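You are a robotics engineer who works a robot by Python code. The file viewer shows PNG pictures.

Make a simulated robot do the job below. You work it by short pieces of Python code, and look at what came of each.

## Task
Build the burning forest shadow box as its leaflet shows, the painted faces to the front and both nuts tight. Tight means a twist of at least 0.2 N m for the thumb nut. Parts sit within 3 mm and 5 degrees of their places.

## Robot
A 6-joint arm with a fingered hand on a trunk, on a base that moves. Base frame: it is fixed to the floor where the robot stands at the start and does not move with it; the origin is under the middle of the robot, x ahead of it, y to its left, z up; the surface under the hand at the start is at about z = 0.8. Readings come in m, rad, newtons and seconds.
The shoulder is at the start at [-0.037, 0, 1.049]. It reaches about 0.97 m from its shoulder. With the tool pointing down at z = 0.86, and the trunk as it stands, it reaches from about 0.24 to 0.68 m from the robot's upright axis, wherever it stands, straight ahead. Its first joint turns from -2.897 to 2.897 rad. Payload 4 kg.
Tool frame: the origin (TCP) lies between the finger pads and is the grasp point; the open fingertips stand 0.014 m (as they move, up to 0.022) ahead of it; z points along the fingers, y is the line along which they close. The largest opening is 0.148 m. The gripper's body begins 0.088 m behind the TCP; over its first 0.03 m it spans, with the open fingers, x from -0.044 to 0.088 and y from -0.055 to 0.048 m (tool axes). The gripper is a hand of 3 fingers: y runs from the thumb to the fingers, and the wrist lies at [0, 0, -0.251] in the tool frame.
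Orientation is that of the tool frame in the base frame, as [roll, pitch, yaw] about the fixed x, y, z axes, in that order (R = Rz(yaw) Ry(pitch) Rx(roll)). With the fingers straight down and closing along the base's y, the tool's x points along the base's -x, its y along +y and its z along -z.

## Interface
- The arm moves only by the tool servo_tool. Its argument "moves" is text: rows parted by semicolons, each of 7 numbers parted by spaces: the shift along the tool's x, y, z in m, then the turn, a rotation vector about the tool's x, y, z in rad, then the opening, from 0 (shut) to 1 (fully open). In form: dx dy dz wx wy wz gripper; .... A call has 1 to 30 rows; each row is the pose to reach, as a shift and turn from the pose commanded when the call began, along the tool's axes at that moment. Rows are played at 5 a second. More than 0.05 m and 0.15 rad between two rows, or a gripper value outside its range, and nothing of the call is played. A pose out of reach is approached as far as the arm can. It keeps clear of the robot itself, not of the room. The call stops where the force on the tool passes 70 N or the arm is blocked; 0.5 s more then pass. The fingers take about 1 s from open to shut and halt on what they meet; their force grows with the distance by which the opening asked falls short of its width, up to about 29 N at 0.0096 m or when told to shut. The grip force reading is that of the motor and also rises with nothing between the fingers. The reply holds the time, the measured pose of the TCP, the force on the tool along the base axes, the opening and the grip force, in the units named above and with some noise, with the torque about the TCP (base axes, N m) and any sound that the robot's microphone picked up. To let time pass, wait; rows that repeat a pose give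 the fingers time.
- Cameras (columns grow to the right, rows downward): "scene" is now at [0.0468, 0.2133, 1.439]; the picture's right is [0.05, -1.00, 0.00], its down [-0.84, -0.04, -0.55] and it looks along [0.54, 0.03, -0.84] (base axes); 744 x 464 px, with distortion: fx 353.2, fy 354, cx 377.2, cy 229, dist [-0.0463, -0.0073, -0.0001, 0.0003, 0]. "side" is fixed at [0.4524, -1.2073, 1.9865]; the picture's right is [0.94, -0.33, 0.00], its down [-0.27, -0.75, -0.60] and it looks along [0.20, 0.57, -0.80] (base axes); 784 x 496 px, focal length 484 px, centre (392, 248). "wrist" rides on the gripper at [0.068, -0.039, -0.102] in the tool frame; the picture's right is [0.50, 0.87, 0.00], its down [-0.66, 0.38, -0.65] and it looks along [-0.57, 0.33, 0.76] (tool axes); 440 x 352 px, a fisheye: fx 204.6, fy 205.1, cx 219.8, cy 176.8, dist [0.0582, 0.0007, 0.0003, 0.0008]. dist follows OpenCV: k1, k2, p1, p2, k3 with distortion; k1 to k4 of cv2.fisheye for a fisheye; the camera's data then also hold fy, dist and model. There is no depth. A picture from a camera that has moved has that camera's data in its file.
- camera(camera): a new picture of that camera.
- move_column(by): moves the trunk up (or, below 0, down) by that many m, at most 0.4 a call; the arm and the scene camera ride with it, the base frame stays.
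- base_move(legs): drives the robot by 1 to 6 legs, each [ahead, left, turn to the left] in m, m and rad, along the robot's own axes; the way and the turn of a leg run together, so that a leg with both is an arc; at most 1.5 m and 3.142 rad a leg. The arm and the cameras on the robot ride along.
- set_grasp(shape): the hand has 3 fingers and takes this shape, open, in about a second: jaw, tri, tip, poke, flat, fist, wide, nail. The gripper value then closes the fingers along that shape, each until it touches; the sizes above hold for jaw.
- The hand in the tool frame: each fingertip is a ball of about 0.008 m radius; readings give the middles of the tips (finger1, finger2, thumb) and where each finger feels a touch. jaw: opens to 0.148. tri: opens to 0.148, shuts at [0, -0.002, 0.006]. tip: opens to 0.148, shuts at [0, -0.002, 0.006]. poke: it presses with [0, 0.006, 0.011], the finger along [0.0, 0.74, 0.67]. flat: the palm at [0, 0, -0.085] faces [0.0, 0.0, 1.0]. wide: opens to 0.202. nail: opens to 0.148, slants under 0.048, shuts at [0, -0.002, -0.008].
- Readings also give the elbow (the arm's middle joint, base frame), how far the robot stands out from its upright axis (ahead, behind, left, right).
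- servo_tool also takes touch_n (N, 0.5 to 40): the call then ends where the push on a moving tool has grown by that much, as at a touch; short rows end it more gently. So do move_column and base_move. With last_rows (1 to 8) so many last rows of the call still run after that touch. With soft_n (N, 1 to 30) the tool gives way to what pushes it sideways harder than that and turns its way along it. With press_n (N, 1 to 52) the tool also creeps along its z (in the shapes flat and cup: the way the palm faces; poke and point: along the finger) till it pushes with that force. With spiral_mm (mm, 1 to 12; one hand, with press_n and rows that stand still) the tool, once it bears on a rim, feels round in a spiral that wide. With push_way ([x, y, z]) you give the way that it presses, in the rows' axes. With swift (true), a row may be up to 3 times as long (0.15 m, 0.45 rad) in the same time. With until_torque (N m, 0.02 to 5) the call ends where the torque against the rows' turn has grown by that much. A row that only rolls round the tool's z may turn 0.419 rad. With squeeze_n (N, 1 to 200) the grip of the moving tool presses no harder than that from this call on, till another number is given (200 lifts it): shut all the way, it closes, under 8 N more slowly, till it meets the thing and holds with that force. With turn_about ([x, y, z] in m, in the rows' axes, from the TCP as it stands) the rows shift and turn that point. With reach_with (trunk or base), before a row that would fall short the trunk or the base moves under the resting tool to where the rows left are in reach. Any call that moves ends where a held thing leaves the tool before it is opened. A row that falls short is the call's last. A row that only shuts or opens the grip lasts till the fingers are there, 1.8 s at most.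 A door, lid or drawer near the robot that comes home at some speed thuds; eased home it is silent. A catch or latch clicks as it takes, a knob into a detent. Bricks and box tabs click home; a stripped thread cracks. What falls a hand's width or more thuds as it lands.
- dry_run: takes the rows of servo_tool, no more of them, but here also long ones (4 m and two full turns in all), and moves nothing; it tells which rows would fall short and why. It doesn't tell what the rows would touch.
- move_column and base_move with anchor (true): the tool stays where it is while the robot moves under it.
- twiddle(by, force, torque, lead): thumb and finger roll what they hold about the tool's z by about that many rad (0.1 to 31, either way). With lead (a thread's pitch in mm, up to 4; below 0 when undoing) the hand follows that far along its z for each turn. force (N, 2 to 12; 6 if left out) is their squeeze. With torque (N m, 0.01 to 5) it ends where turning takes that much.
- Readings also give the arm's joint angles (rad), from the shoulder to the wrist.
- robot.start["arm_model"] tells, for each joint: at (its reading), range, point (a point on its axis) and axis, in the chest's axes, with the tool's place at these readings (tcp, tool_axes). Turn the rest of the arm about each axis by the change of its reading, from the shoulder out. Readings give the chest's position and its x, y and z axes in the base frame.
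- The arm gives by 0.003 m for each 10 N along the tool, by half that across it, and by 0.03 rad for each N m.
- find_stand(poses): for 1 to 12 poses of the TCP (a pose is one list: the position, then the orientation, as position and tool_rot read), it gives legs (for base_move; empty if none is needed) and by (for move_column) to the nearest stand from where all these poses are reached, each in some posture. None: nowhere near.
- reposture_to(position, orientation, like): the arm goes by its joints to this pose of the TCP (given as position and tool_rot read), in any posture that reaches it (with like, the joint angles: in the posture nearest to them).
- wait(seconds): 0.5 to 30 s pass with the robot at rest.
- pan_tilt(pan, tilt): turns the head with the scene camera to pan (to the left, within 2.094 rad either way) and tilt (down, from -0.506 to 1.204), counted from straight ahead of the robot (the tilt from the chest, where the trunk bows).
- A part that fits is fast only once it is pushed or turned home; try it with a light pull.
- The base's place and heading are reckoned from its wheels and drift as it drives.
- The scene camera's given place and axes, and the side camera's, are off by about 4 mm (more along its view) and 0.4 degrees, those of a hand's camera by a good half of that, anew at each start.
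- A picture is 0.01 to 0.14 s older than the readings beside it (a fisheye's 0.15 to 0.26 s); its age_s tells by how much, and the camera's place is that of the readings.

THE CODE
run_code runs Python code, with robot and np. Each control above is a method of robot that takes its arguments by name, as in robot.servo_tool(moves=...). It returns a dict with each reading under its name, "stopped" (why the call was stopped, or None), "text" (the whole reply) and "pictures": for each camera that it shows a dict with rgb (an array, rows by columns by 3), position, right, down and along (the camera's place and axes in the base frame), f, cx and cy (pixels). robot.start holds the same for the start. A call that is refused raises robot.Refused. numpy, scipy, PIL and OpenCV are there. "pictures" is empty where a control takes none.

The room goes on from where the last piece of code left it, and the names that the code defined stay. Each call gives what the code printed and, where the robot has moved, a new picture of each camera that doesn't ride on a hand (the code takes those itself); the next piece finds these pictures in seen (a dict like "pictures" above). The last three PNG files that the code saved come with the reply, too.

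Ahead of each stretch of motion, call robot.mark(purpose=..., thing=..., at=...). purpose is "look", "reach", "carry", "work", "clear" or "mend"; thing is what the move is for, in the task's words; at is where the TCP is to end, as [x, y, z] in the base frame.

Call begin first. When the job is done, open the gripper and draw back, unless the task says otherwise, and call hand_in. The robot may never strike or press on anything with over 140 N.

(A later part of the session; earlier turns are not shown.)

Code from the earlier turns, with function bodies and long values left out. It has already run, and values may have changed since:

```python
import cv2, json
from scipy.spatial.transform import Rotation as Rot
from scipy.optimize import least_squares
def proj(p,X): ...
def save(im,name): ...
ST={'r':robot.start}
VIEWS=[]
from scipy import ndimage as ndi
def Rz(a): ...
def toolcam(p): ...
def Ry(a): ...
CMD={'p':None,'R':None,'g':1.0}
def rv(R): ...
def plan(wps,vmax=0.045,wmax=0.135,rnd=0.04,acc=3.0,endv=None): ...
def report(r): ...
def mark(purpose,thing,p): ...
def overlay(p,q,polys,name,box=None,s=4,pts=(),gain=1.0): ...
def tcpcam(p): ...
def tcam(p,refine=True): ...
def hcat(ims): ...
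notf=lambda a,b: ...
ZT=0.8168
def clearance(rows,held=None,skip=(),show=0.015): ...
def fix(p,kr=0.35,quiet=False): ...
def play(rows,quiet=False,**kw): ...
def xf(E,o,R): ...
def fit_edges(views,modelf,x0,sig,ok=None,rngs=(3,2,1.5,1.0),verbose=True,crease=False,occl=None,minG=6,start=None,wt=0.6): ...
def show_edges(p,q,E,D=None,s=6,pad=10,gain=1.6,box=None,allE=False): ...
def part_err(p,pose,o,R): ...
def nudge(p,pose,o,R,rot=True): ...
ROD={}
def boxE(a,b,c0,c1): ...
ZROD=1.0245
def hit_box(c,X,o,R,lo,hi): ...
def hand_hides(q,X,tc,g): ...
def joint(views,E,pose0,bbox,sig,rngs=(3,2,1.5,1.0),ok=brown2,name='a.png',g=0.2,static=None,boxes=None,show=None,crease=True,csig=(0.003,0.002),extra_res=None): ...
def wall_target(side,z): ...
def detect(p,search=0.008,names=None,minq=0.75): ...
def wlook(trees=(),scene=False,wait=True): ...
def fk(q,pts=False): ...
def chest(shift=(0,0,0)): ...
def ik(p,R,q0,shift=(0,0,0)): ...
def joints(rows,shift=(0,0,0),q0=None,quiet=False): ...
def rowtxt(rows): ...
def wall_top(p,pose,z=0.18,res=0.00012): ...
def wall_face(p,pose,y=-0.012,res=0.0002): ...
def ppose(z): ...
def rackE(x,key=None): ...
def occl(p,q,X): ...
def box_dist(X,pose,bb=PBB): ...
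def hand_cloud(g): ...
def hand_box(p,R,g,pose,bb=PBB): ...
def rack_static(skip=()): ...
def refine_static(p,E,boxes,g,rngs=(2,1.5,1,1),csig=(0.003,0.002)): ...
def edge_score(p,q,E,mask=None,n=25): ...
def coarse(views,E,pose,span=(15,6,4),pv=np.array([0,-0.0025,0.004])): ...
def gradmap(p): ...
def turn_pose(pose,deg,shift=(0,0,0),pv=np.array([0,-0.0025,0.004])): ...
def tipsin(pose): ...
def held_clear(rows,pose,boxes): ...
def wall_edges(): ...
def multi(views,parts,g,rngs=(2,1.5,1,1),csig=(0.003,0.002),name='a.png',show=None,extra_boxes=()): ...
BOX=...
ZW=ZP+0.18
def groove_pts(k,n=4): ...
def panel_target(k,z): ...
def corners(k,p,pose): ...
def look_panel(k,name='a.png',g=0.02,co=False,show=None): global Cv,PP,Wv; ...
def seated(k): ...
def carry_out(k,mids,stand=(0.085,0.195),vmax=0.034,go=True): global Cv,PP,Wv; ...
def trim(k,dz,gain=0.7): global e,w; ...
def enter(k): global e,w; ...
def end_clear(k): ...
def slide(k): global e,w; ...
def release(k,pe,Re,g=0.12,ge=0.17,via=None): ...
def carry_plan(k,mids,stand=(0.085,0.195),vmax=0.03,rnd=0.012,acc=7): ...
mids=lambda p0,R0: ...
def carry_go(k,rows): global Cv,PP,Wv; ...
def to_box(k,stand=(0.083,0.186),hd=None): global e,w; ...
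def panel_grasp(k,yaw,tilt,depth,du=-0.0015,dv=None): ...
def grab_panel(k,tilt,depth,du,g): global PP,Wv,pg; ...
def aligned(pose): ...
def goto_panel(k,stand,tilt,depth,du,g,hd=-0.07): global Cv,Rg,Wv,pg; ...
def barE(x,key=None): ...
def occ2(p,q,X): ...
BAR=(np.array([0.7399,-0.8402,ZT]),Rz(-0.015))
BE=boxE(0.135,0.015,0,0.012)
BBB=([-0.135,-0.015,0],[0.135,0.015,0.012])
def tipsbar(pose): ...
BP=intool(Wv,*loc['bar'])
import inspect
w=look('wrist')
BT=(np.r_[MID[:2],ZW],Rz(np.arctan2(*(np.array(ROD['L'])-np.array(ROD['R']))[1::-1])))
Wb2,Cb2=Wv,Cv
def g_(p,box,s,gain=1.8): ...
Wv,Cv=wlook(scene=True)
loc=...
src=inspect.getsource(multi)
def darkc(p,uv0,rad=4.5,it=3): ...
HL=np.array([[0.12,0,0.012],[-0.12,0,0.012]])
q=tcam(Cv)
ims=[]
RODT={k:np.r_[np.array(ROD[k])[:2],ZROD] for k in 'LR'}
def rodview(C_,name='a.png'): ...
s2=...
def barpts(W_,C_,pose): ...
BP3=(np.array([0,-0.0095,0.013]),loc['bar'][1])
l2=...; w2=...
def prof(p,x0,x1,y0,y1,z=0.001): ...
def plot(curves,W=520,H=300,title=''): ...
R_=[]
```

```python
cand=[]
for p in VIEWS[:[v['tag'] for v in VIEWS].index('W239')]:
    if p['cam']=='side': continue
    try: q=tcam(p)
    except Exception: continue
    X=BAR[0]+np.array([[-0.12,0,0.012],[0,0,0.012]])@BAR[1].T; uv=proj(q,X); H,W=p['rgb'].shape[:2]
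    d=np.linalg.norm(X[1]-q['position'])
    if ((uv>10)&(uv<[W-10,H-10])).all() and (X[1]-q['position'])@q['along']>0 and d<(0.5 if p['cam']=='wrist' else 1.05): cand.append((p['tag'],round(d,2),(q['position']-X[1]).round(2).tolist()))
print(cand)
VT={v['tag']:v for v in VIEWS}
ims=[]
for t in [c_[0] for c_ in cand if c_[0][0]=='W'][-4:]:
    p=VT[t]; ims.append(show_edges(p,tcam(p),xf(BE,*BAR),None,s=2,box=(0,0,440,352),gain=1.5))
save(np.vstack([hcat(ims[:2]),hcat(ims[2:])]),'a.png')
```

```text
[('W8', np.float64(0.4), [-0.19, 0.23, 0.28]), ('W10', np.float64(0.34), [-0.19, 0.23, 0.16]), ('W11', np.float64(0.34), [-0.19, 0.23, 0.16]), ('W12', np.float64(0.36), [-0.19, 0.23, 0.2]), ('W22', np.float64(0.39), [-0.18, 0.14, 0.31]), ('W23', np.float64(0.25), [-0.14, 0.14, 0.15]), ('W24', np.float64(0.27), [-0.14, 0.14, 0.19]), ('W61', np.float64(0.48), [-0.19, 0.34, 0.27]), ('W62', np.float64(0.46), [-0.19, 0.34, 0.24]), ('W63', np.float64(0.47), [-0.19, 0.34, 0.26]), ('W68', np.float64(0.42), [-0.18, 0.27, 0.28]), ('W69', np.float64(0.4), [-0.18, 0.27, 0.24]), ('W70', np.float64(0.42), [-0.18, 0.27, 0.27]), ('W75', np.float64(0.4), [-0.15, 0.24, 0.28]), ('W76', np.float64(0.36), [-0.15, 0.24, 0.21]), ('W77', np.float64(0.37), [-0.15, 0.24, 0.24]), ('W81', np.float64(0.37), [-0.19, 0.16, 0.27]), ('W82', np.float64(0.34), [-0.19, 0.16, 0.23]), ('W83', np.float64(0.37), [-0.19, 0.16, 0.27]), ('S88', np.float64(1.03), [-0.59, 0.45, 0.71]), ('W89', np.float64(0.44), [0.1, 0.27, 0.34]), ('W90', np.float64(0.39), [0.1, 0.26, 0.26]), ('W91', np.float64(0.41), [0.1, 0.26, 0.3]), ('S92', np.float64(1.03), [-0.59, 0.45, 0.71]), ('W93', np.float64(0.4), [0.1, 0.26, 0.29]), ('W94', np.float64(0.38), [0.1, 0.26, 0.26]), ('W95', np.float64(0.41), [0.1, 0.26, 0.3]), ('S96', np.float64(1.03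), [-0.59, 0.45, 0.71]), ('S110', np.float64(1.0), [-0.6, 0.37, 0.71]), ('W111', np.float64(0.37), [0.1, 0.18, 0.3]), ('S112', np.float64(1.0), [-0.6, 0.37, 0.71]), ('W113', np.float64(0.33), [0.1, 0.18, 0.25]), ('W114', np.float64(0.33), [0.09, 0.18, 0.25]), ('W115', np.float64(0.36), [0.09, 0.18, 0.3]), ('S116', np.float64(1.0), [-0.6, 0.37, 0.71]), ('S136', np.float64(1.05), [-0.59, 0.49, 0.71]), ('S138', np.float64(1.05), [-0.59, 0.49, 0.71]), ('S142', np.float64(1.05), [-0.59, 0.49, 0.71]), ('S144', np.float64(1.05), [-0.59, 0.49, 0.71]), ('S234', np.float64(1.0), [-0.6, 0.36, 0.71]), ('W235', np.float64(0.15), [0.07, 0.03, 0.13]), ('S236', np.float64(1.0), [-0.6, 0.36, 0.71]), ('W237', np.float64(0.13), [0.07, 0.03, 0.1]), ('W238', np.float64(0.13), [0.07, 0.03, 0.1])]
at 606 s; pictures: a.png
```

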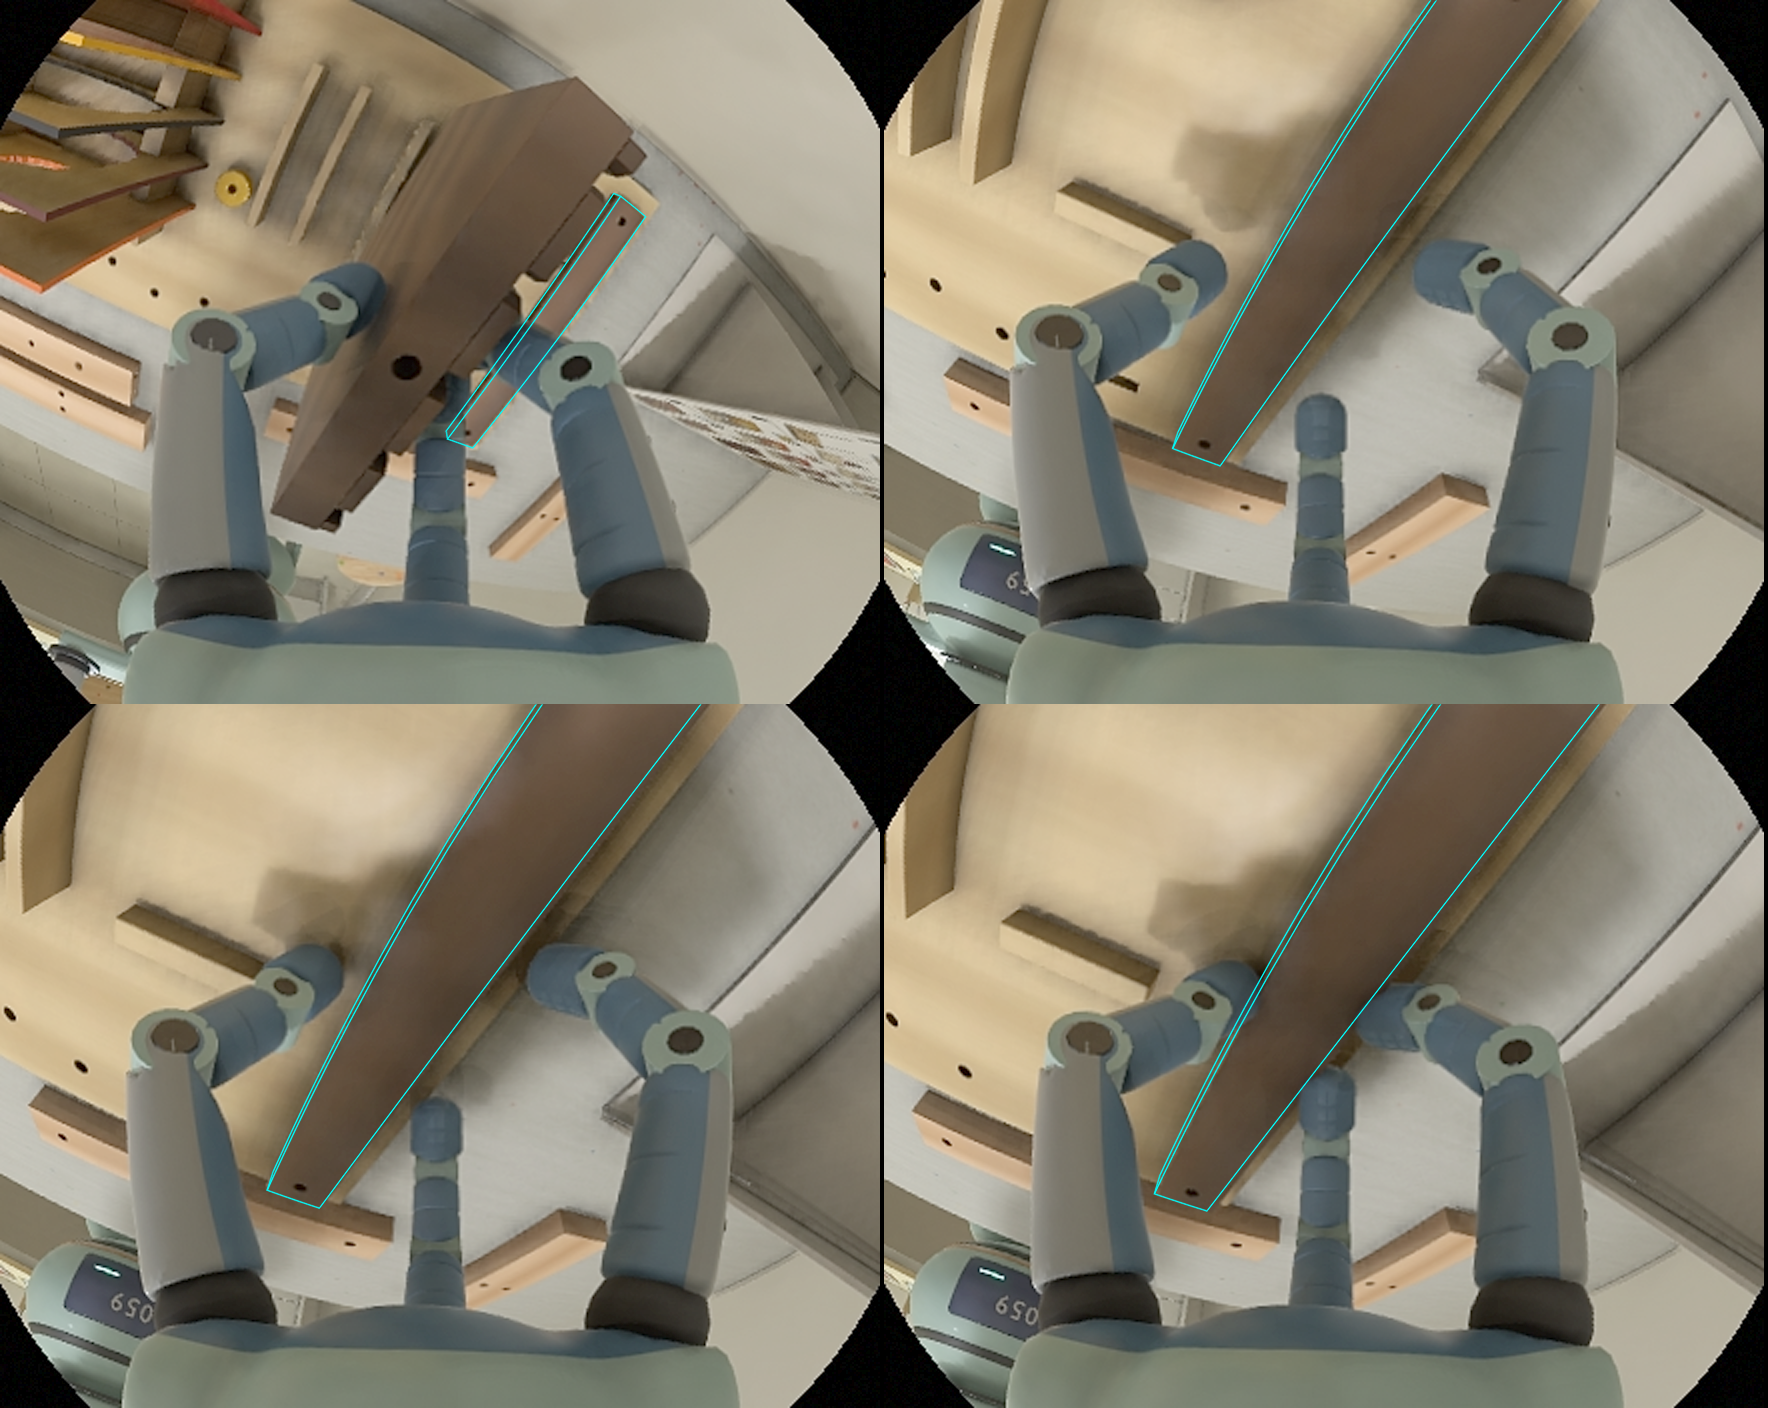

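```python
tags=['W10','W12','W23','W24','W76','W82','W90','W94','W113','W114','W115','W235','W237','S234','S110']
for j in(0,1):
    X=BAR[0]+BAR[1]@HL[j]; ob=[]
    for t in tags:
        p=VT[t]; q=tcam(p); uv=proj(q,X); H,W=p['rgb'].shape[:2]
        if not((uv>8)&(uv<[W-8,H-8])).all(): continue
        if p['cam']=='wrist' and (hand_hides(q,X[None],tcpcam(p),0.1)[0] or uv[1]>295): continue
        d=np.linalg.norm(X-q['position']); rad=max(3.0,0.0035/d*q['f']+2.0)
        try: c_=darkc(p,uv,rad)
        except Exception: continue
        if np.isfinite(c_).all() and np.linalg.norm(c_-uv)<1.8: ob.append((t,q,c_))
    o=least_squares(lambda z:np.concatenate([proj(q,z)-c_ for t,q,c_ in ob]),X,loss='cauchy',f_scale=0.3,x_scale=0.001)
    print(j,o.x,'top above tray %.1f'%((o.x[2]-ZT)*1e3),[(t,r_.round(1).tolist()) for (t,_,_),r_ in zip(ob,o.fun.reshape(-1,2))])
def mf(x,key): return xf(boxE(x[4]/2,x[3]/2,0,x[5]),np.array([x[0],x[1],ZT]),Rz(x[2]))
for sel in(['W235','W237'],['W10','W12','W23','W24','W76','W82'],['W90','W94','W113','W114','W115']):
  for W0 in(0.030,0.032):
    vs=[(VT[t],tcam(VT[t]),0) for t in sel]
    x,D=fit_edges(vs,mf,[0.7399,-0.8402,-0.015,W0,0.27,0.012],[0.002,0.002,0.01,0.003,0.003,0.002],notf,rngs=(1.5,1.2,1),crease=True,occl=lambda p,q,X:hand_hides(q,X,tcpcam(p),0.2),verbose=False); print(sel,(x*1000).round(1))
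```

```text
code184:7: RuntimeWarning: invalid value encountered in divide
  m=r<rad-0.5; wv=np.clip(1-G[m]/(co[0]+co[1]*(xx[m]-c[0])+co[2]*(yy[m]-c[1]))-0.08,0,1); c=np.array([(wv*xx[m]).sum(),(wv*yy[m]).sum()])/wv.sum()
0 [ 0.8597 -0.8405  0.8311] top above tray 14.3 [('W76', [0.4, 0.7]), ('W82', [0.9, -0.2]), ('W113', [-0.2, 0.2]), ('W114', [0.1, -0.1]), ('W115', [0.4, -0.0]), ('S234', [0.2, 0.1])]
1 [ 0.6198 -0.8384  0.8283] top above tray 11.5 [('W10', [-0.1, -0.1]), ('W12', [-0.2, 0.2]), ('W82', [0.4, -0.0]), ('W113', [-0.1, 0.1]), ('W114', [0.1, -0.2]), ('W235', [-0.1, -0.2]), ('S234', [0.2, 0.1]), ('S110', [0.1, -0.0])]
['W235', 'W237'] [ 740.9 -840.6  -19.3   31.4  268.9   12.8]
['W235', 'W237'] [ 730.3 -842.6  -19.4   35.9  280.8    1.6]
['W10', 'W12', 'W23', 'W24', 'W76', 'W82'] [ 740.  -841.3  -19.    31.8  270.    10.8]
['W10', 'W12', 'W23', 'W24', 'W76', 'W82'] [ 740.  -841.3  -19.    31.8  270.    10.8]
['W90', 'W94', 'W113', 'W114', 'W115'] [ 739.7 -840.8  -16.9   32.   270.7   10.9]
['W90', 'W94', 'W113', 'W114', 'W115'] [ 739.7 -840.8  -16.9   32.   270.7   10.9]
at 606 s; pictures: none, as the robot has not moved
```

```python
for TB in(0.010,0.012):
    BE=boxE(0.135,0.016,0,TB); BBB=([-0.135,-0.016,0],[0.135,0.016,TB]); HL=np.array([[0.12,0,TB],[-0.12,0,TB]])
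    P0=(np.array([0,-0.0095,0.0015+TB]),Ry(np.radians(1.5))@BP[1]); print('T',TB)
    l2,w2=multi2([Wb2,Cb2],{'bar':dict(E=BE,pose=P0,sig=[0.002,0.002,0.003,0.05,0.02,0.01],bb=BBB,hand=True)},0.26,rngs=(2,1.5,1,1),name=None,pts=barpts(Wb2,Cb2,P0)); print(l2['bar'][0],np.degrees(rv(l2['bar'][1]@np.diag([1,-1,-1]))))
    l2,w2=multi2([Wv,Cv],{**BOX,'bar':dict(E=BE,pose=P0,sig=[0.002,0.002,0.003,0.05,0.02,0.01],bb=BBB,hand=True)},0.26,rngs=(1.5,1.2,1,1),name=None,pts=barpts(Wv,Cv,P0)); print(l2['bar'][0],np.degrees(rv(l2['bar'][1]@np.diag([1,-1,-1]))))
    print('bottom openings',[ (w2['bar'][0]+w2['bar'][1]@[s*0.12,0,0]).round(4) for s in(1,-1)])
```

```text
T 0.01
multi w:bar 425 0.11 s:bar 302 0.20
    bar [-0.1  0.5  1.7] [-0.36 -0.62 -0.25]
    pts [[-0.03, -0.07], [0.05, 0.1], [0.0, 0.05]]
[-0.0002 -0.009   0.0132] [-0.4503  0.9564 -0.5812]
multi w:wL 34 0.13 w:wR 21 0.15 w:yellow 168 0.16 w:red 105 0.10 w:dred 160 0.12 w:black 201 0.10 w:bar 457 0.15 s:board 102 0.29 s:wL 136 0.19 s:wR 123 0.17 s:rods 10 0.24 s:orange 46 0.19 s:red 150 0.24 s:dred 155 0.16 s:black 158 0.16 s:bar 287 0.16
    wL [ 0.5 -0.5  0. ] [ 0.   -0.   -0.12]
    wR [ 0.1 -0.2  0. ] [ 0.   -0.    0.12]
    yellow [-0.1 -0.  -0.1] [-0.01 -0.    0.13]
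    orange [0. 0. 0.] [ 0.   -0.   -0.07]
    red [0.2 0.  0.2] [-0.    0.    0.01]
    dred [0.4 0.  0. ] [0.   0.   0.06]
    black [ 0.7  0.  -0.3] [0.01 0.   0.05]
    bar [0.3 0.6 1.9] [ 0.88 -0.73 -0.16]
    pts [[0.05, -0.13], [-0.08, 0.14], [0.06, 0.01]]
[ 0.0002 -0.009   0.0133] [ 0.7896  0.849  -0.4709]
bottom openings [array([0.4788, 0.4709, 1.0569]), array([0.475 , 0.231 , 1.0521])]
T 0.012
multi w:bar 428 0.14 s:bar 302 0.35
    bar [-0.1  0.6  1.8] [-1.24 -0.7  -0.21]
    pts [[-0.03, -0.12], [0.07, 0.04], [-0.01, -0.0]]
[-0.0003 -0.0087  0.0155] [-1.3251  0.8703 -0.5496]
multi w:wL 34 0.13 w:wR 20 0.15 w:yellow 166 0.15 w:red 104 0.09 w:dred 160 0.11 w:black 201 0.10 w:bar 459 0.18 s:board 102 0.29 s:wL 136 0.19 s:wR 122 0.18 s:rods 10 0.24 s:orange 35 0.08 s:red 150 0.23 s:dred 155 0.16 s:black 158 0.16 s:bar 291 0.23
    wL [ 0.6 -0.5  0.1] [ 0.   -0.   -0.09]
    wR [ 0.1 -0.2  0. ] [ 0.   -0.    0.08]
    yellow [-0.1 -0.  -0. ] [-0.01 -0.    0.12]
    orange [-0.2 -0.  -0. ] [ 0. -0. -0.]
    red [0.2 0.  0.2] [-0.  0.  0.]
    dred [ 0.5  0.  -0. ] [0.   0.   0.06]
    black [ 0.7  0.  -0.3] [0.01 0.   0.05]
    bar [0.3 0.7 2. ] [ 0.1  -0.8  -0.11]
    pts [[0.06, -0.17], [-0.06, 0.13], [0.05, -0.04]]
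[ 0.0002 -0.0088  0.0155] [ 0.0112  0.7753 -0.4382]
bottom openings [array([0.4791, 0.471 , 1.0547]), array([0.4752, 0.231 , 1.0501])]
at 606 s; pictures: none, as the robot has not moved
```

```python
TB=0.010; BE=boxE(0.135,0.016,0,TB); BBB=([-0.135,-0.016,0],[0.135,0.016,TB]); HL=np.array([[0.12,0,TB],[-0.12,0,TB]])
BP=(np.array([0.0,-0.009,0.0132]),Rot.from_rotvec(np.radians([0.0,0.9,-0.52])).as_matrix()@np.diag([1.,-1,-1]))
def look_bar(name='a.png',new=True,sig=[0.001,0.001,0.002,0.01,0.01,0.005],usepts=True):
    global BP,Wv,Cv,BW
    if new: Wv,Cv=wlook(scene=True)
    loc,wor=multi2([Wv,Cv],{**BOX,'bar':dict(E=BE,pose=BP,sig=sig,bb=BBB,hand=True)},0.26,rngs=(2,1.5,1,1),show=[((60,0,400,300),3),((280,170,490,350),4)],name=name,pts=barpts(Wv,Cv,BP) if usepts else ())
    BP=loc['bar']; BW=wor['bar']; a,Rt=tcpcam(Wv); print('cam-cmd',((a-CMD['p'])*1000).round(1),(rv(Rt@CMD['R'].T)*1000).round(1),'in hand',(BP[0]*1e3).round(1),np.degrees(rv(BP[1]@np.diag([1,-1,-1]))).round(2))
    for s,k in((1,'L'),(-1,'R')): print('hole-rod',k,((BW[0]+BW[1]@[s*0.12,0,0]-RODT[k])*1e3).round(2))
    return part_err(Wv,BP,*BT)
e,w_=look_bar(None,False)
fix(Wv,kr=1.0)
pn,Rn=nudge(Wv,BP,np.r_[BT[0][:2],ZROD+0.006],BT[1]); pm=pn+[0,0,0.015]
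mark('carry','top bar',pn)
rows=plan([(pm,Rn,0),(pn,Rn,0)],vmax=0.010,wmax=0.03,rnd=0.006,acc=2); print(len(rows)); clearance(rows)
r=play(rows)
e,w_=look_bar()
```

```text
multi w:wL 34 0.14 w:wR 21 0.15 w:yellow 168 0.16 w:red 106 0.10 w:dred 160 0.12 w:black 201 0.10 w:bar 460 0.16 s:board 102 0.29 s:wL 136 0.19 s:wR 123 0.17 s:rods 10 0.24 s:orange 46 0.19 s:red 150 0.23 s:dred 155 0.16 s:black 158 0.16 s:bar 285 0.16
    wL [ 0.5 -0.5  0. ] [ 0.   -0.   -0.11]
    wR [ 0.1 -0.2  0. ] [ 0.   -0.    0.11]
    yellow [-0.1 -0.  -0.1] [-0.01 -0.    0.13]
    orange [-0. -0.  0.] [ 0.   -0.   -0.07]
    red [0.2 0.  0.2] [-0.    0.    0.01]
    dred [0.4 0.  0. ] [0.   0.   0.06]
    black [ 0.7  0.  -0.3] [0.01 0.   0.05]
    bar [0.2 0.1 0.2] [ 0.45 -0.07  0.05]
    pts [[0.03, -0.15], [-0.08, 0.15], [0.06, 0.01]]
cam-cmd [-8.  -3.  -0.6] [ 6.6 -1.2  0.1] in hand [ 0.2 -8.9 13.3] [ 0.45  0.83 -0.46]
hole-rod L [ 14.04 -23.47  32.36]
hole-rod R [  7.83 -23.41  27.59]
part - target mm [ 10.93 -23.44  54.83] deg [ 1.14  0.47 -1.48]
cam-cmd [-8.  -3.  -0.6] [ 6.6 -1.2  0.1] tcp [0.4859 0.3505 1.0678]
6
clear: {}
t607.5 meas [0.473  0.3723 1.0448] d-cmd(mm) [-1.8 -2.1  0.9] rot(mrad) [ 3.  0. -5.] F [ 0.  -0.2 -0.3] M [ 0.03 -0.01 -0.05] open 0.038 gf 8.4 
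    touch: [[0.0154, 0.0055, 0.0047], [-0.0194, 0.0056, 0.0055], [-0.0006, -0.0263, 0.0054]]
    joints allow a turn about the tool's z of: [2.443, -3.491]
multi w:wL 94 0.14 w:wR 38 0.11 w:yellow 157 0.12 w:dred 169 0.12 w:black 178 0.10 w:bar 465 0.20 s:board 103 0.35 s:wL 110 0.18 s:wR 123 0.19 s:yellow 18 0.08 s:red 54 0.14 s:dred 155 0.18 s:black 156 0.15 s:bar 272 0.22
    wL [ 0.5 -0.3  0. ] [ 0.   -0.   -0.06]
    wR [ 0.3 -0.2  0.1] [ 0.   -0.    0.08]
    yellow [-0.1 -0.  -0.1] [-0.01 -0.    0.11]
    orange [ 0.  0. -0.] [-0. -0.  0.]
    red [0.4 0.  0.1] [ 0.    0.   -0.02]
    dred [0.4 0.  0.1] [-0.    0.    0.08]
    black [ 0.6  0.  -0.1] [0.   0.   0.05]
    bar [ 0.1 -0.   0. ] [ 0.22 -0.06 -0.03]
    pts [[0.09, -0.06], [-0.03, 0.09], [0.01, 0.04]]
cam-cmd [-0.5 -0.5 -1.1] [ 3.3  0.2 -1.7] in hand [ 0.3 -9.  13.3] [ 0.67  0.78 -0.49]
hole-rod L [-0.39 -0.34  5.22]
hole-rod R [-0.67 -0.34  4.66]
part - target mm [-0.53 -0.34 29.79] deg [ 0.13  0.23 -0.07]
at 608 s; pictures: scene, side, a.png
```

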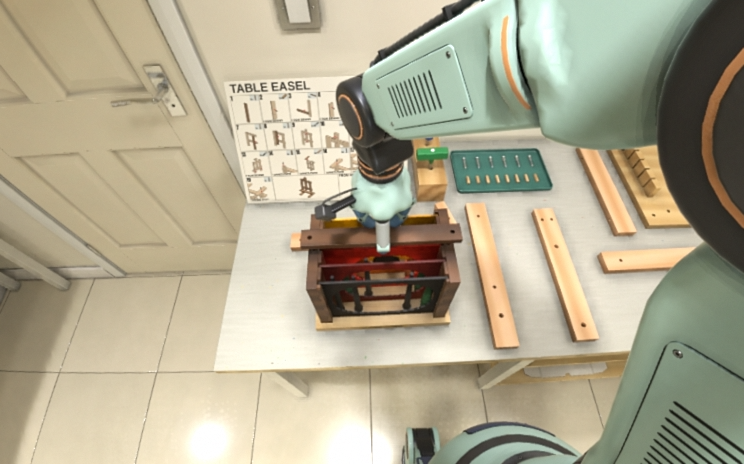

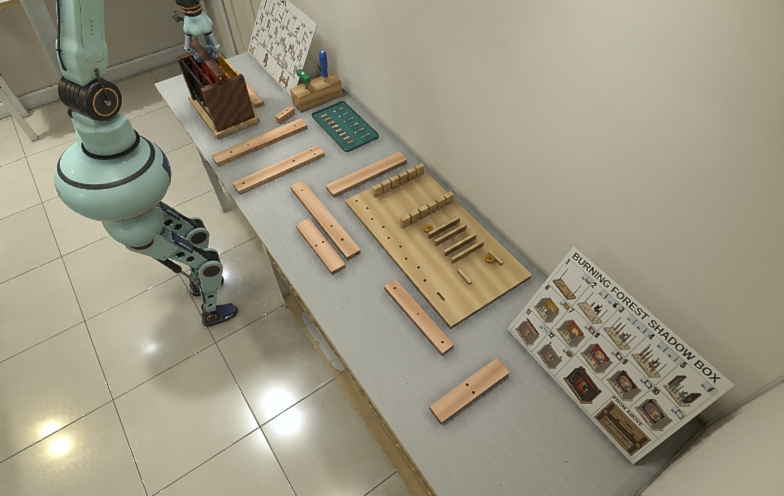

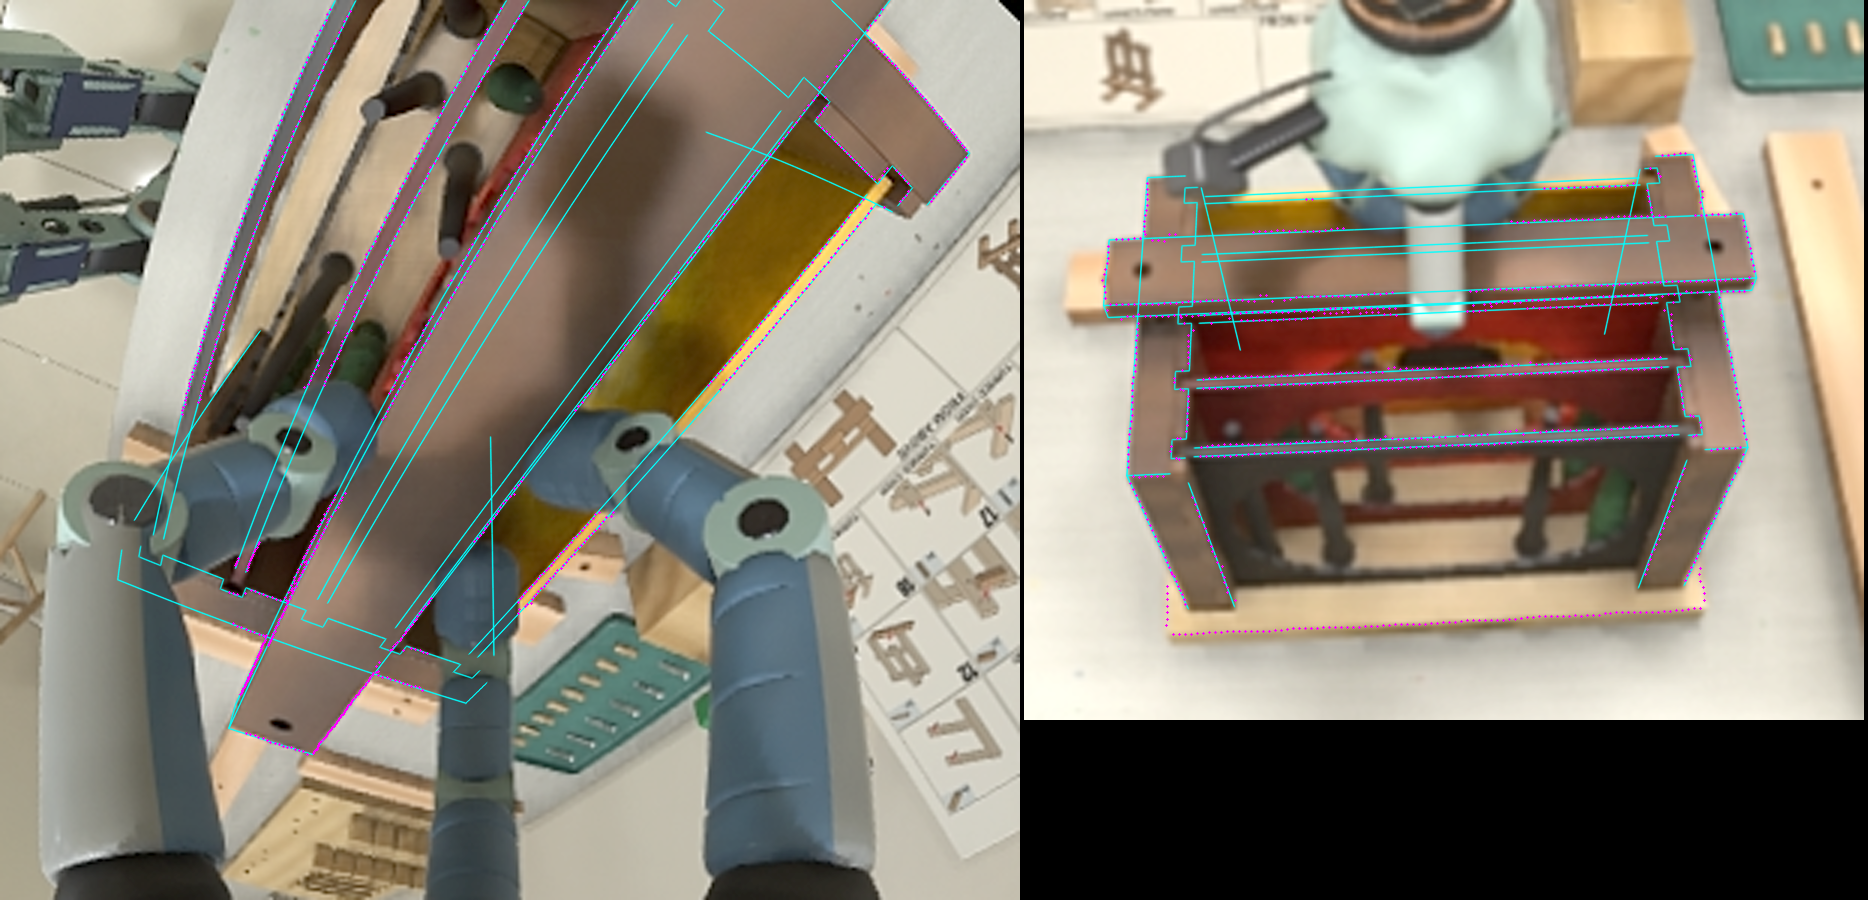

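```python
p0=CMD['p'].copy(); R0=Rz(0.0008)@CMD['R']; c=np.array([0.00055,0.00015,0])
mark('carry','top bar',p0+c-[0,0,0.030])
rows=[(p0+c-[0,0,z],R0,0) for z in (0.0015,0.0035,0.0055,0.0075,0.009)]
r=play(rows,touch_n=4)
e,w_=look_bar(sig=[0.001,0.001,0.003,0.03,0.03,0.005]); report(ST['r'])
```

```text
t609.3 meas [0.4758 0.3734 1.036 ] d-cmd(mm) [ 0.4 -1.2  1.1] rot(mrad) [ 3.  1. -6.] F [-0.1  0.5 -0.5] M [-0.03 -0.05 -0.01] open 0.038 gf 8.0 
    touch: [[0.0158, 0.0057, 0.0049], [-0.0187, 0.0053, 0.0046], [0.0005, -0.0259, 0.0059]]
    joints allow a turn about the tool's z of: [2.443, -3.491]
multi w:wL 102 0.16 w:wR 39 0.17 w:yellow 161 0.13 w:dred 178 0.14 w:black 178 0.26 w:bar 460 0.16 s:board 103 0.32 s:wL 109 0.17 s:wR 123 0.21 s:yellow 16 0.11 s:red 30 0.36 s:dred 155 0.18 s:black 158 0.15 s:bar 268 0.29
    wL [ 0.6 -0.3  0.1] [-0.   -0.   -0.09]
    wR [ 0.2 -0.2  0.1] [ 0.   -0.    0.13]
    yellow [ 0.  0. -0.] [-0.01  0.    0.1 ]
    orange [ 0. -0. -0.] [-0.  0.  0.]
    red [0.2 0.  0. ] [ 0.    0.   -0.03]
    dred [0.5 0.  0. ] [0.   0.   0.07]
    black [ 0.7  0.  -0.2] [0.01 0.   0.05]
    bar [ 0.  -0.  -0.1] [ 0.14  0.05 -0.01]
    pts [[0.09, -0.01], [-0.03, 0.12], [0.04, 0.13]]
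cam-cmd [ 0.3  0.9 -0. ] [ 3.3  0.1 -1.9] in hand [ 0.3 -9.  13.2] [ 0.81  0.82 -0.51]
hole-rod L [ 0.74  1.16 -2.49]
hole-rod R [ 0.66  1.16 -3.23]
part - target mm [ 0.7   1.16 21.99] deg [ 0.17  0.37 -0.02]
t609.8 meas [0.4758 0.3734 1.0363] d-cmd(mm) [ 0.4 -1.2  1.4] rot(mrad) [ 3.  0. -6.] F [ 0.1 -0.1  0. ] M [-0.    0.02  0.  ] open 0.038 gf 8.0 
    mean force: [0.15, -0.3, -0.44]
    touch: [[0.0162, 0.0061, 0.0049], [-0.0201, 0.0064, 0.0051], [-0.0001, -0.025, 0.0056]]
at 610 s; pictures: scene, side, a.png
```

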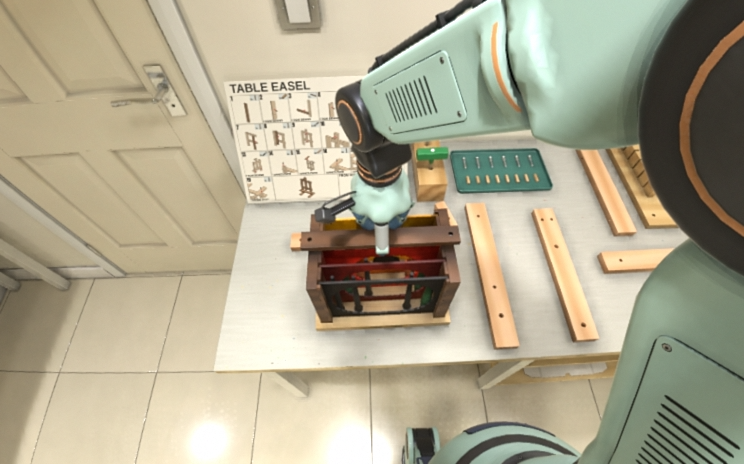

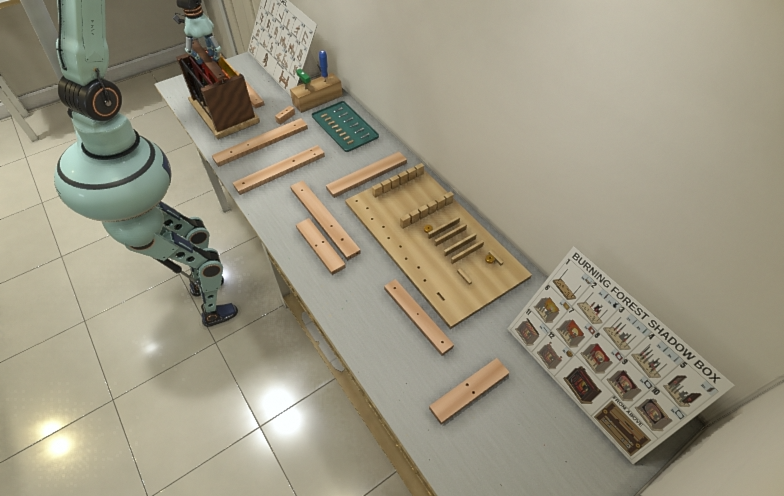

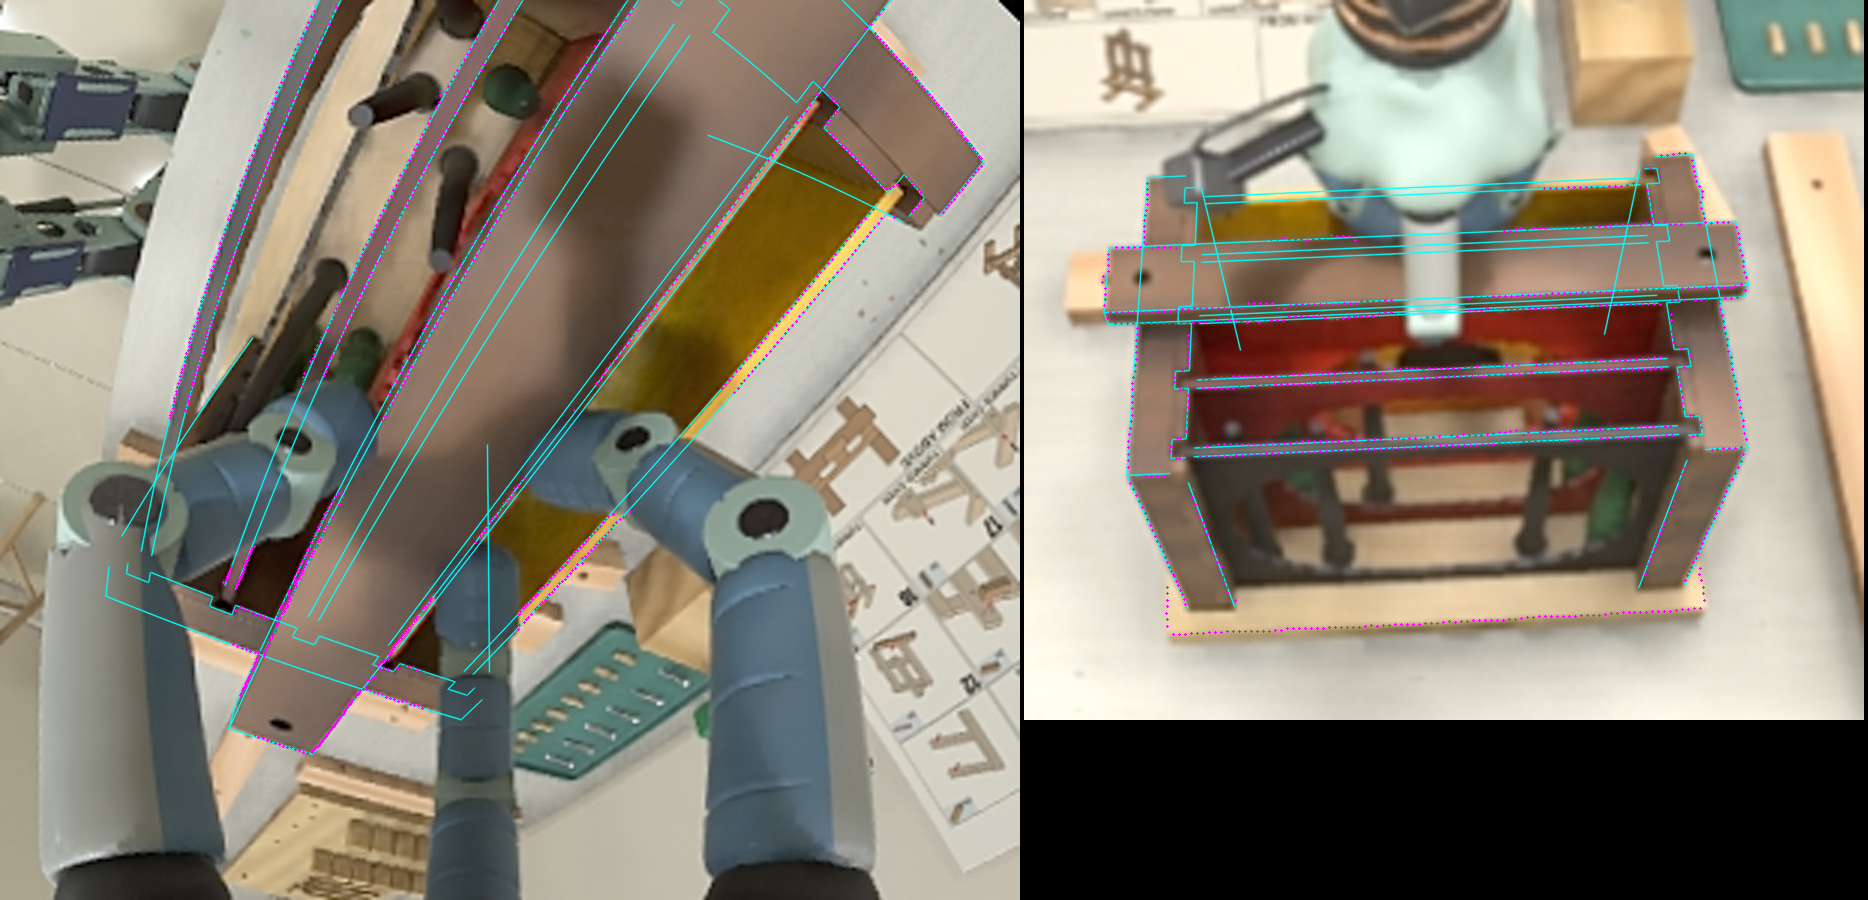

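```python
p0=CMD['p'].copy(); R0=CMD['R']; c=np.array([-0.0003,-0.0011,0])
rows=[(p0+c-[0,0,z],R0,0) for z in (0.001,0.003,0.006,0.009,0.012)]
r=play(rows,touch_n=4)
e,w_=look_bar(sig=[0.001,0.001,0.003,0.03,0.03,0.005],usepts=False); report(ST['r'])
```

```text
t611.2 meas [0.4761 0.3725 1.0263] d-cmd(mm) [ 1.  -0.9  3.4] rot(mrad) [ 3.  0. -6.] F [-0.9 -0.2  0. ] M [-0.01  0.04  0.02] open 0.038 gf 8.3 
    touch: [[0.0166, 0.0063, 0.0051], [-0.0189, 0.0064, 0.0054], [0.0002, -0.026, 0.0063]]
    joints allow a turn about the tool's z of: [2.443, -3.491]
multi w:wL 124 0.19 w:wR 39 0.12 w:yellow 174 0.15 w:orange 184 0.11 w:dred 189 0.13 w:black 177 0.10 w:bar 480 0.17 s:board 102 0.28 s:wL 111 0.17 s:wR 125 0.19 s:yellow 15 0.12 s:orange 35 0.45 s:dred 155 0.18 s:black 158 0.13 s:bar 250 0.20
    wL [ 0.6 -0.5 -0. ] [ 0.   -0.   -0.14]
    wR [ 0.2 -0.1  0.1] [0.   0.   0.11]
    yellow [-0.2 -0.  -0.1] [-0.01 -0.    0.06]
    orange [0.1 0.  0.2] [-0.   -0.    0.07]
    red [-0. -0. -0.] [ 0.  0. -0.]
    dred [0.4 0.  0.2] [-0.    0.    0.05]
    black [ 0.6  0.  -0.1] [0.   0.   0.03]
    bar [0.3 0.1 0.6] [-0.04 -0.33  0.01]
cam-cmd [0.3 1.1 1.4] [ 3.4 -1.4 -3.2] in hand [ 0.5 -9.  13.8] [ 0.78  0.5  -0.49]
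hole-rod L [  0.76   0.49 -14.41]
hole-rod R [  0.31   0.49 -13.83]
part - target mm [ 0.54  0.49 10.73] deg [-0.14  0.25 -0.11]
t611.7 meas [0.4759 0.3724 1.0263] d-cmd(mm) [ 0.9 -1.   3.4] rot(mrad) [ 3.  0. -6.] F [ 0.2 -0.7 -0.3] M [ 0.    0.   -0.01] open 0.038 gf 8.0 
    mean force: [-0.12, -0.01, -0.7]
    touch: [[0.016, 0.0068, 0.0053], [-0.0189, 0.0061, 0.0062], [-0.0001, -0.0259, 0.0058]]
at 612 s; pictures: scene, side, a.png
```

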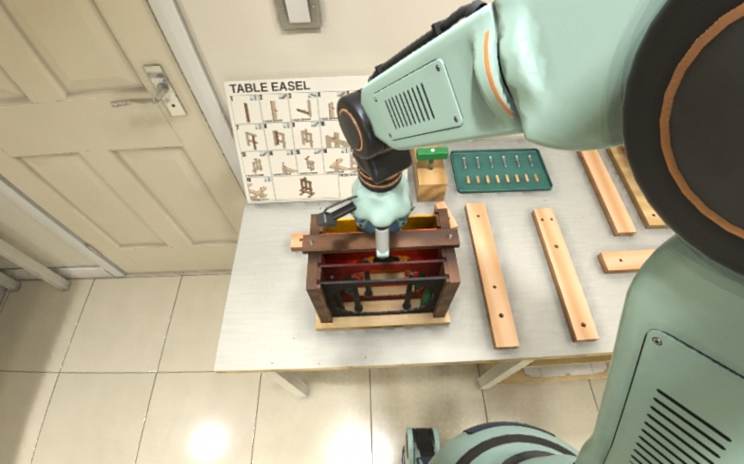

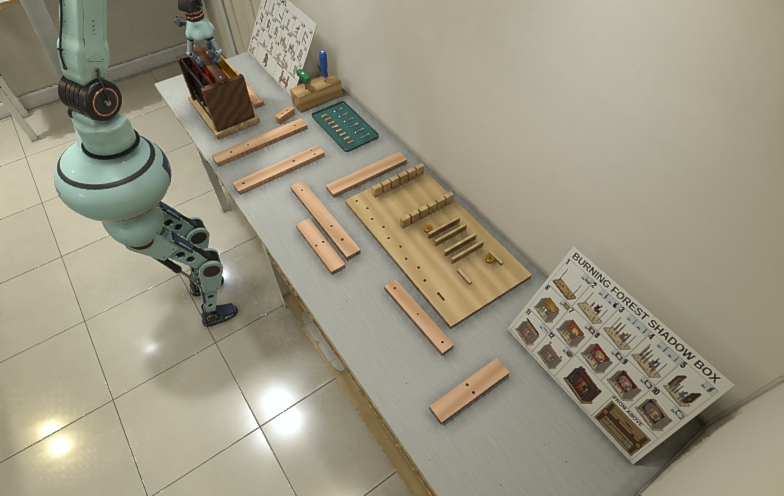

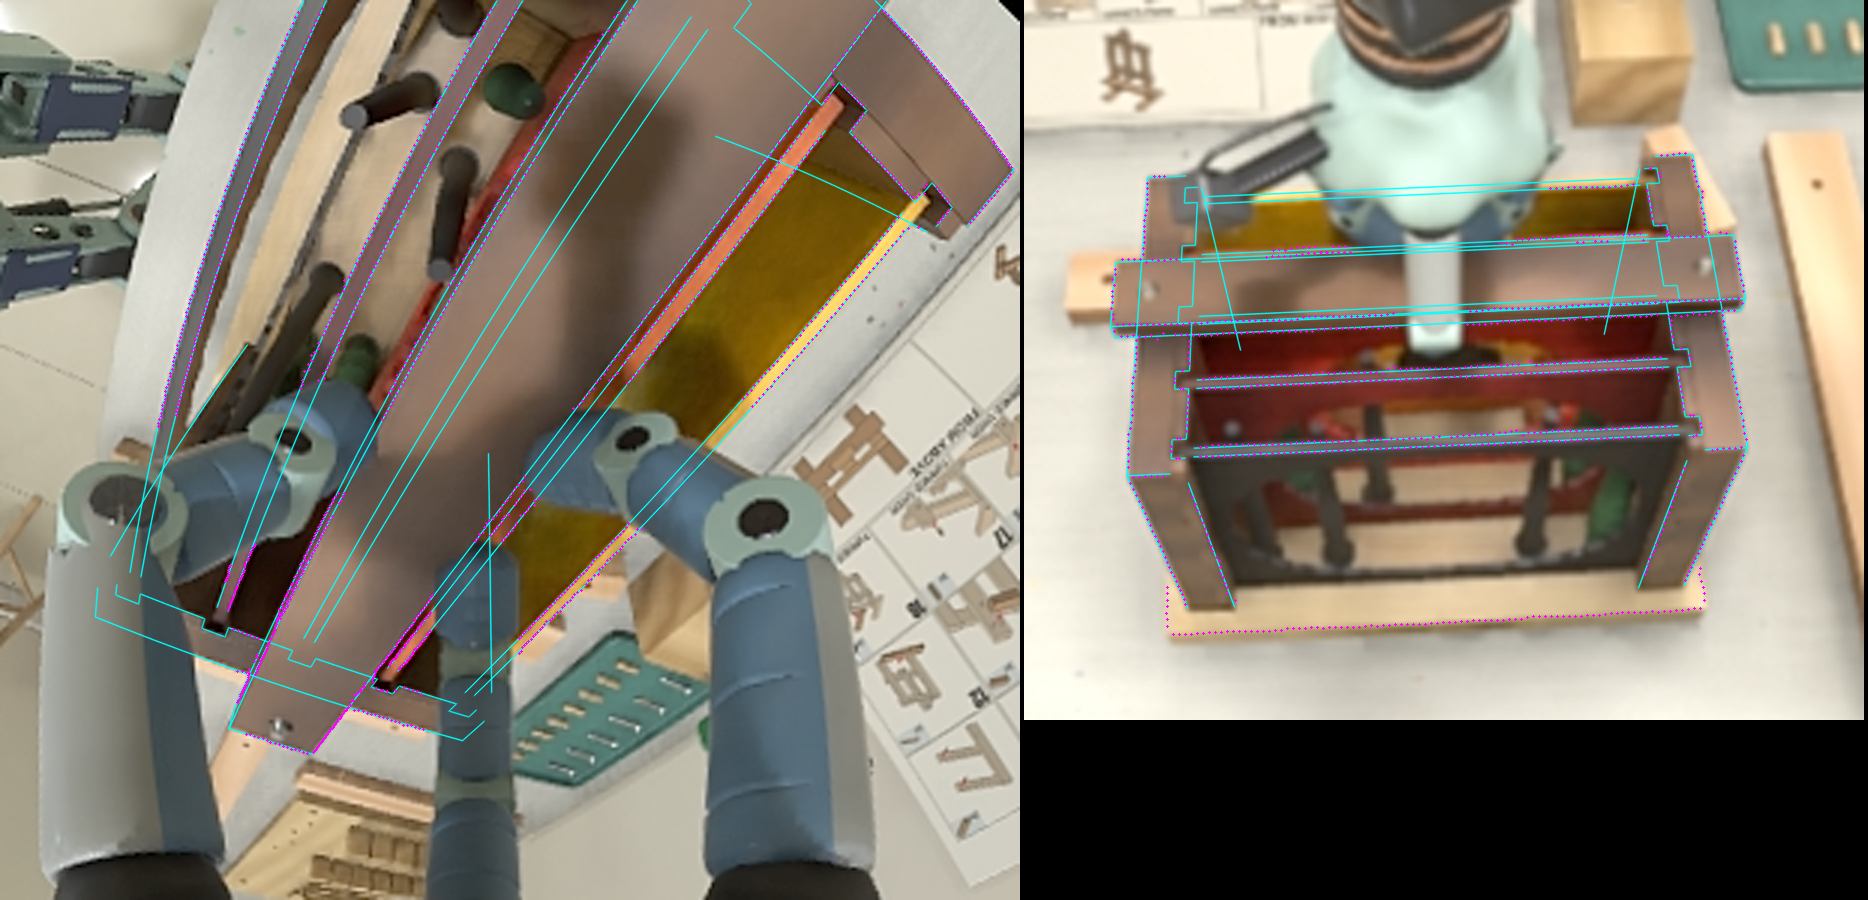

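```python
p0=CMD['p'].copy(); R0=CMD['R']; c=np.array([-0.0002,-0.0004,0])
rows=[(p0+c-[0,0,z],R0,0) for z in (0.003,0.006,0.0085,0.0105,0.0115)]
r=play(rows,touch_n=4)
e,w_=look_bar(sig=[0.001,0.001,0.003,0.03,0.03,0.005],usepts=False); report(ST['r'])
```

```text
t613.3 meas [0.4743 0.3723 1.0161] d-cmd(mm) [-0.6 -0.7  4.7] rot(mrad) [ 3.  1. -6.] F [0.9 1.5 1.2] M [ 0.01  0.08 -0.01] open 0.0383 gf 8.2 | STOP: stopped in row 5: the force on the tool changed by as much as was asked; the commanded pose now lies on the row's line, as far along as the tool got
    touch: [[0.0174, 0.0056, 0.0042], [-0.0191, 0.0063, 0.0051], [0.0002, -0.0262, 0.0063]]
    joints allow a turn about the tool's z of: [2.443, -3.491]
multi w:wL 138 0.16 w:wR 40 0.09 w:rods 11 0.71 w:yellow 188 0.15 w:orange 181 0.10 w:dred 186 0.13 w:black 175 0.09 w:bar 494 0.19 s:board 102 0.30 s:wL 113 0.17 s:wR 126 0.18 s:rods 7 0.58 s:yellow 13 0.11 s:orange 58 0.20 s:dred 147 0.20 s:black 157 0.15 s:bar 263 0.22
    wL [ 0.4 -0.7 -0. ] [ 0.   -0.   -0.11]
    wR [ 0.  -0.1  0.1] [ 0.  -0.   0.1]
    yellow [-0.4 -0.  -0.2] [-0.   -0.    0.04]
    orange [-0.1 -0.   0.1] [-0.   -0.    0.03]
    red [0. 0. 0.] [-0.  0. -0.]
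    dred [0.2 0.  0.2] [-0.    0.    0.03]
    black [0.4 0.  0. ] [0.   0.   0.01]
    bar [ 0.4  0.  -0.2] [ 0.51 -0.25 -0.2 ]
cam-cmd [-0.7  0.2  1.7] [ 3.7  0.9 -4.2] in hand [ 0.9 -9.  13.6] [ 1.29  0.25 -0.69]
hole-rod L [ -0.75  -0.47 -24.47]
hole-rod R [ -0.63  -0.47 -22.93]
part - target mm [-0.69 -0.47  1.15] deg [-0.38  0.89  0.03]
t613.8 meas [0.4742 0.3722 1.0162] d-cmd(mm) [-0.7 -0.9  3.5] rot(mrad) [ 3.  1. -6.] F [0.1 2.3 0.1] M [ 0.04  0.04 -0.02] open 0.0383 gf 7.5 
    mean force: [-0.41, 1.68, 0.72]
    touch: [[0.0168, 0.0058, 0.0055], [-0.0183, 0.0067, 0.0047], [-0.0001, -0.0252, 0.0056]]
at 614 s; pictures: scene, side, a.png
```

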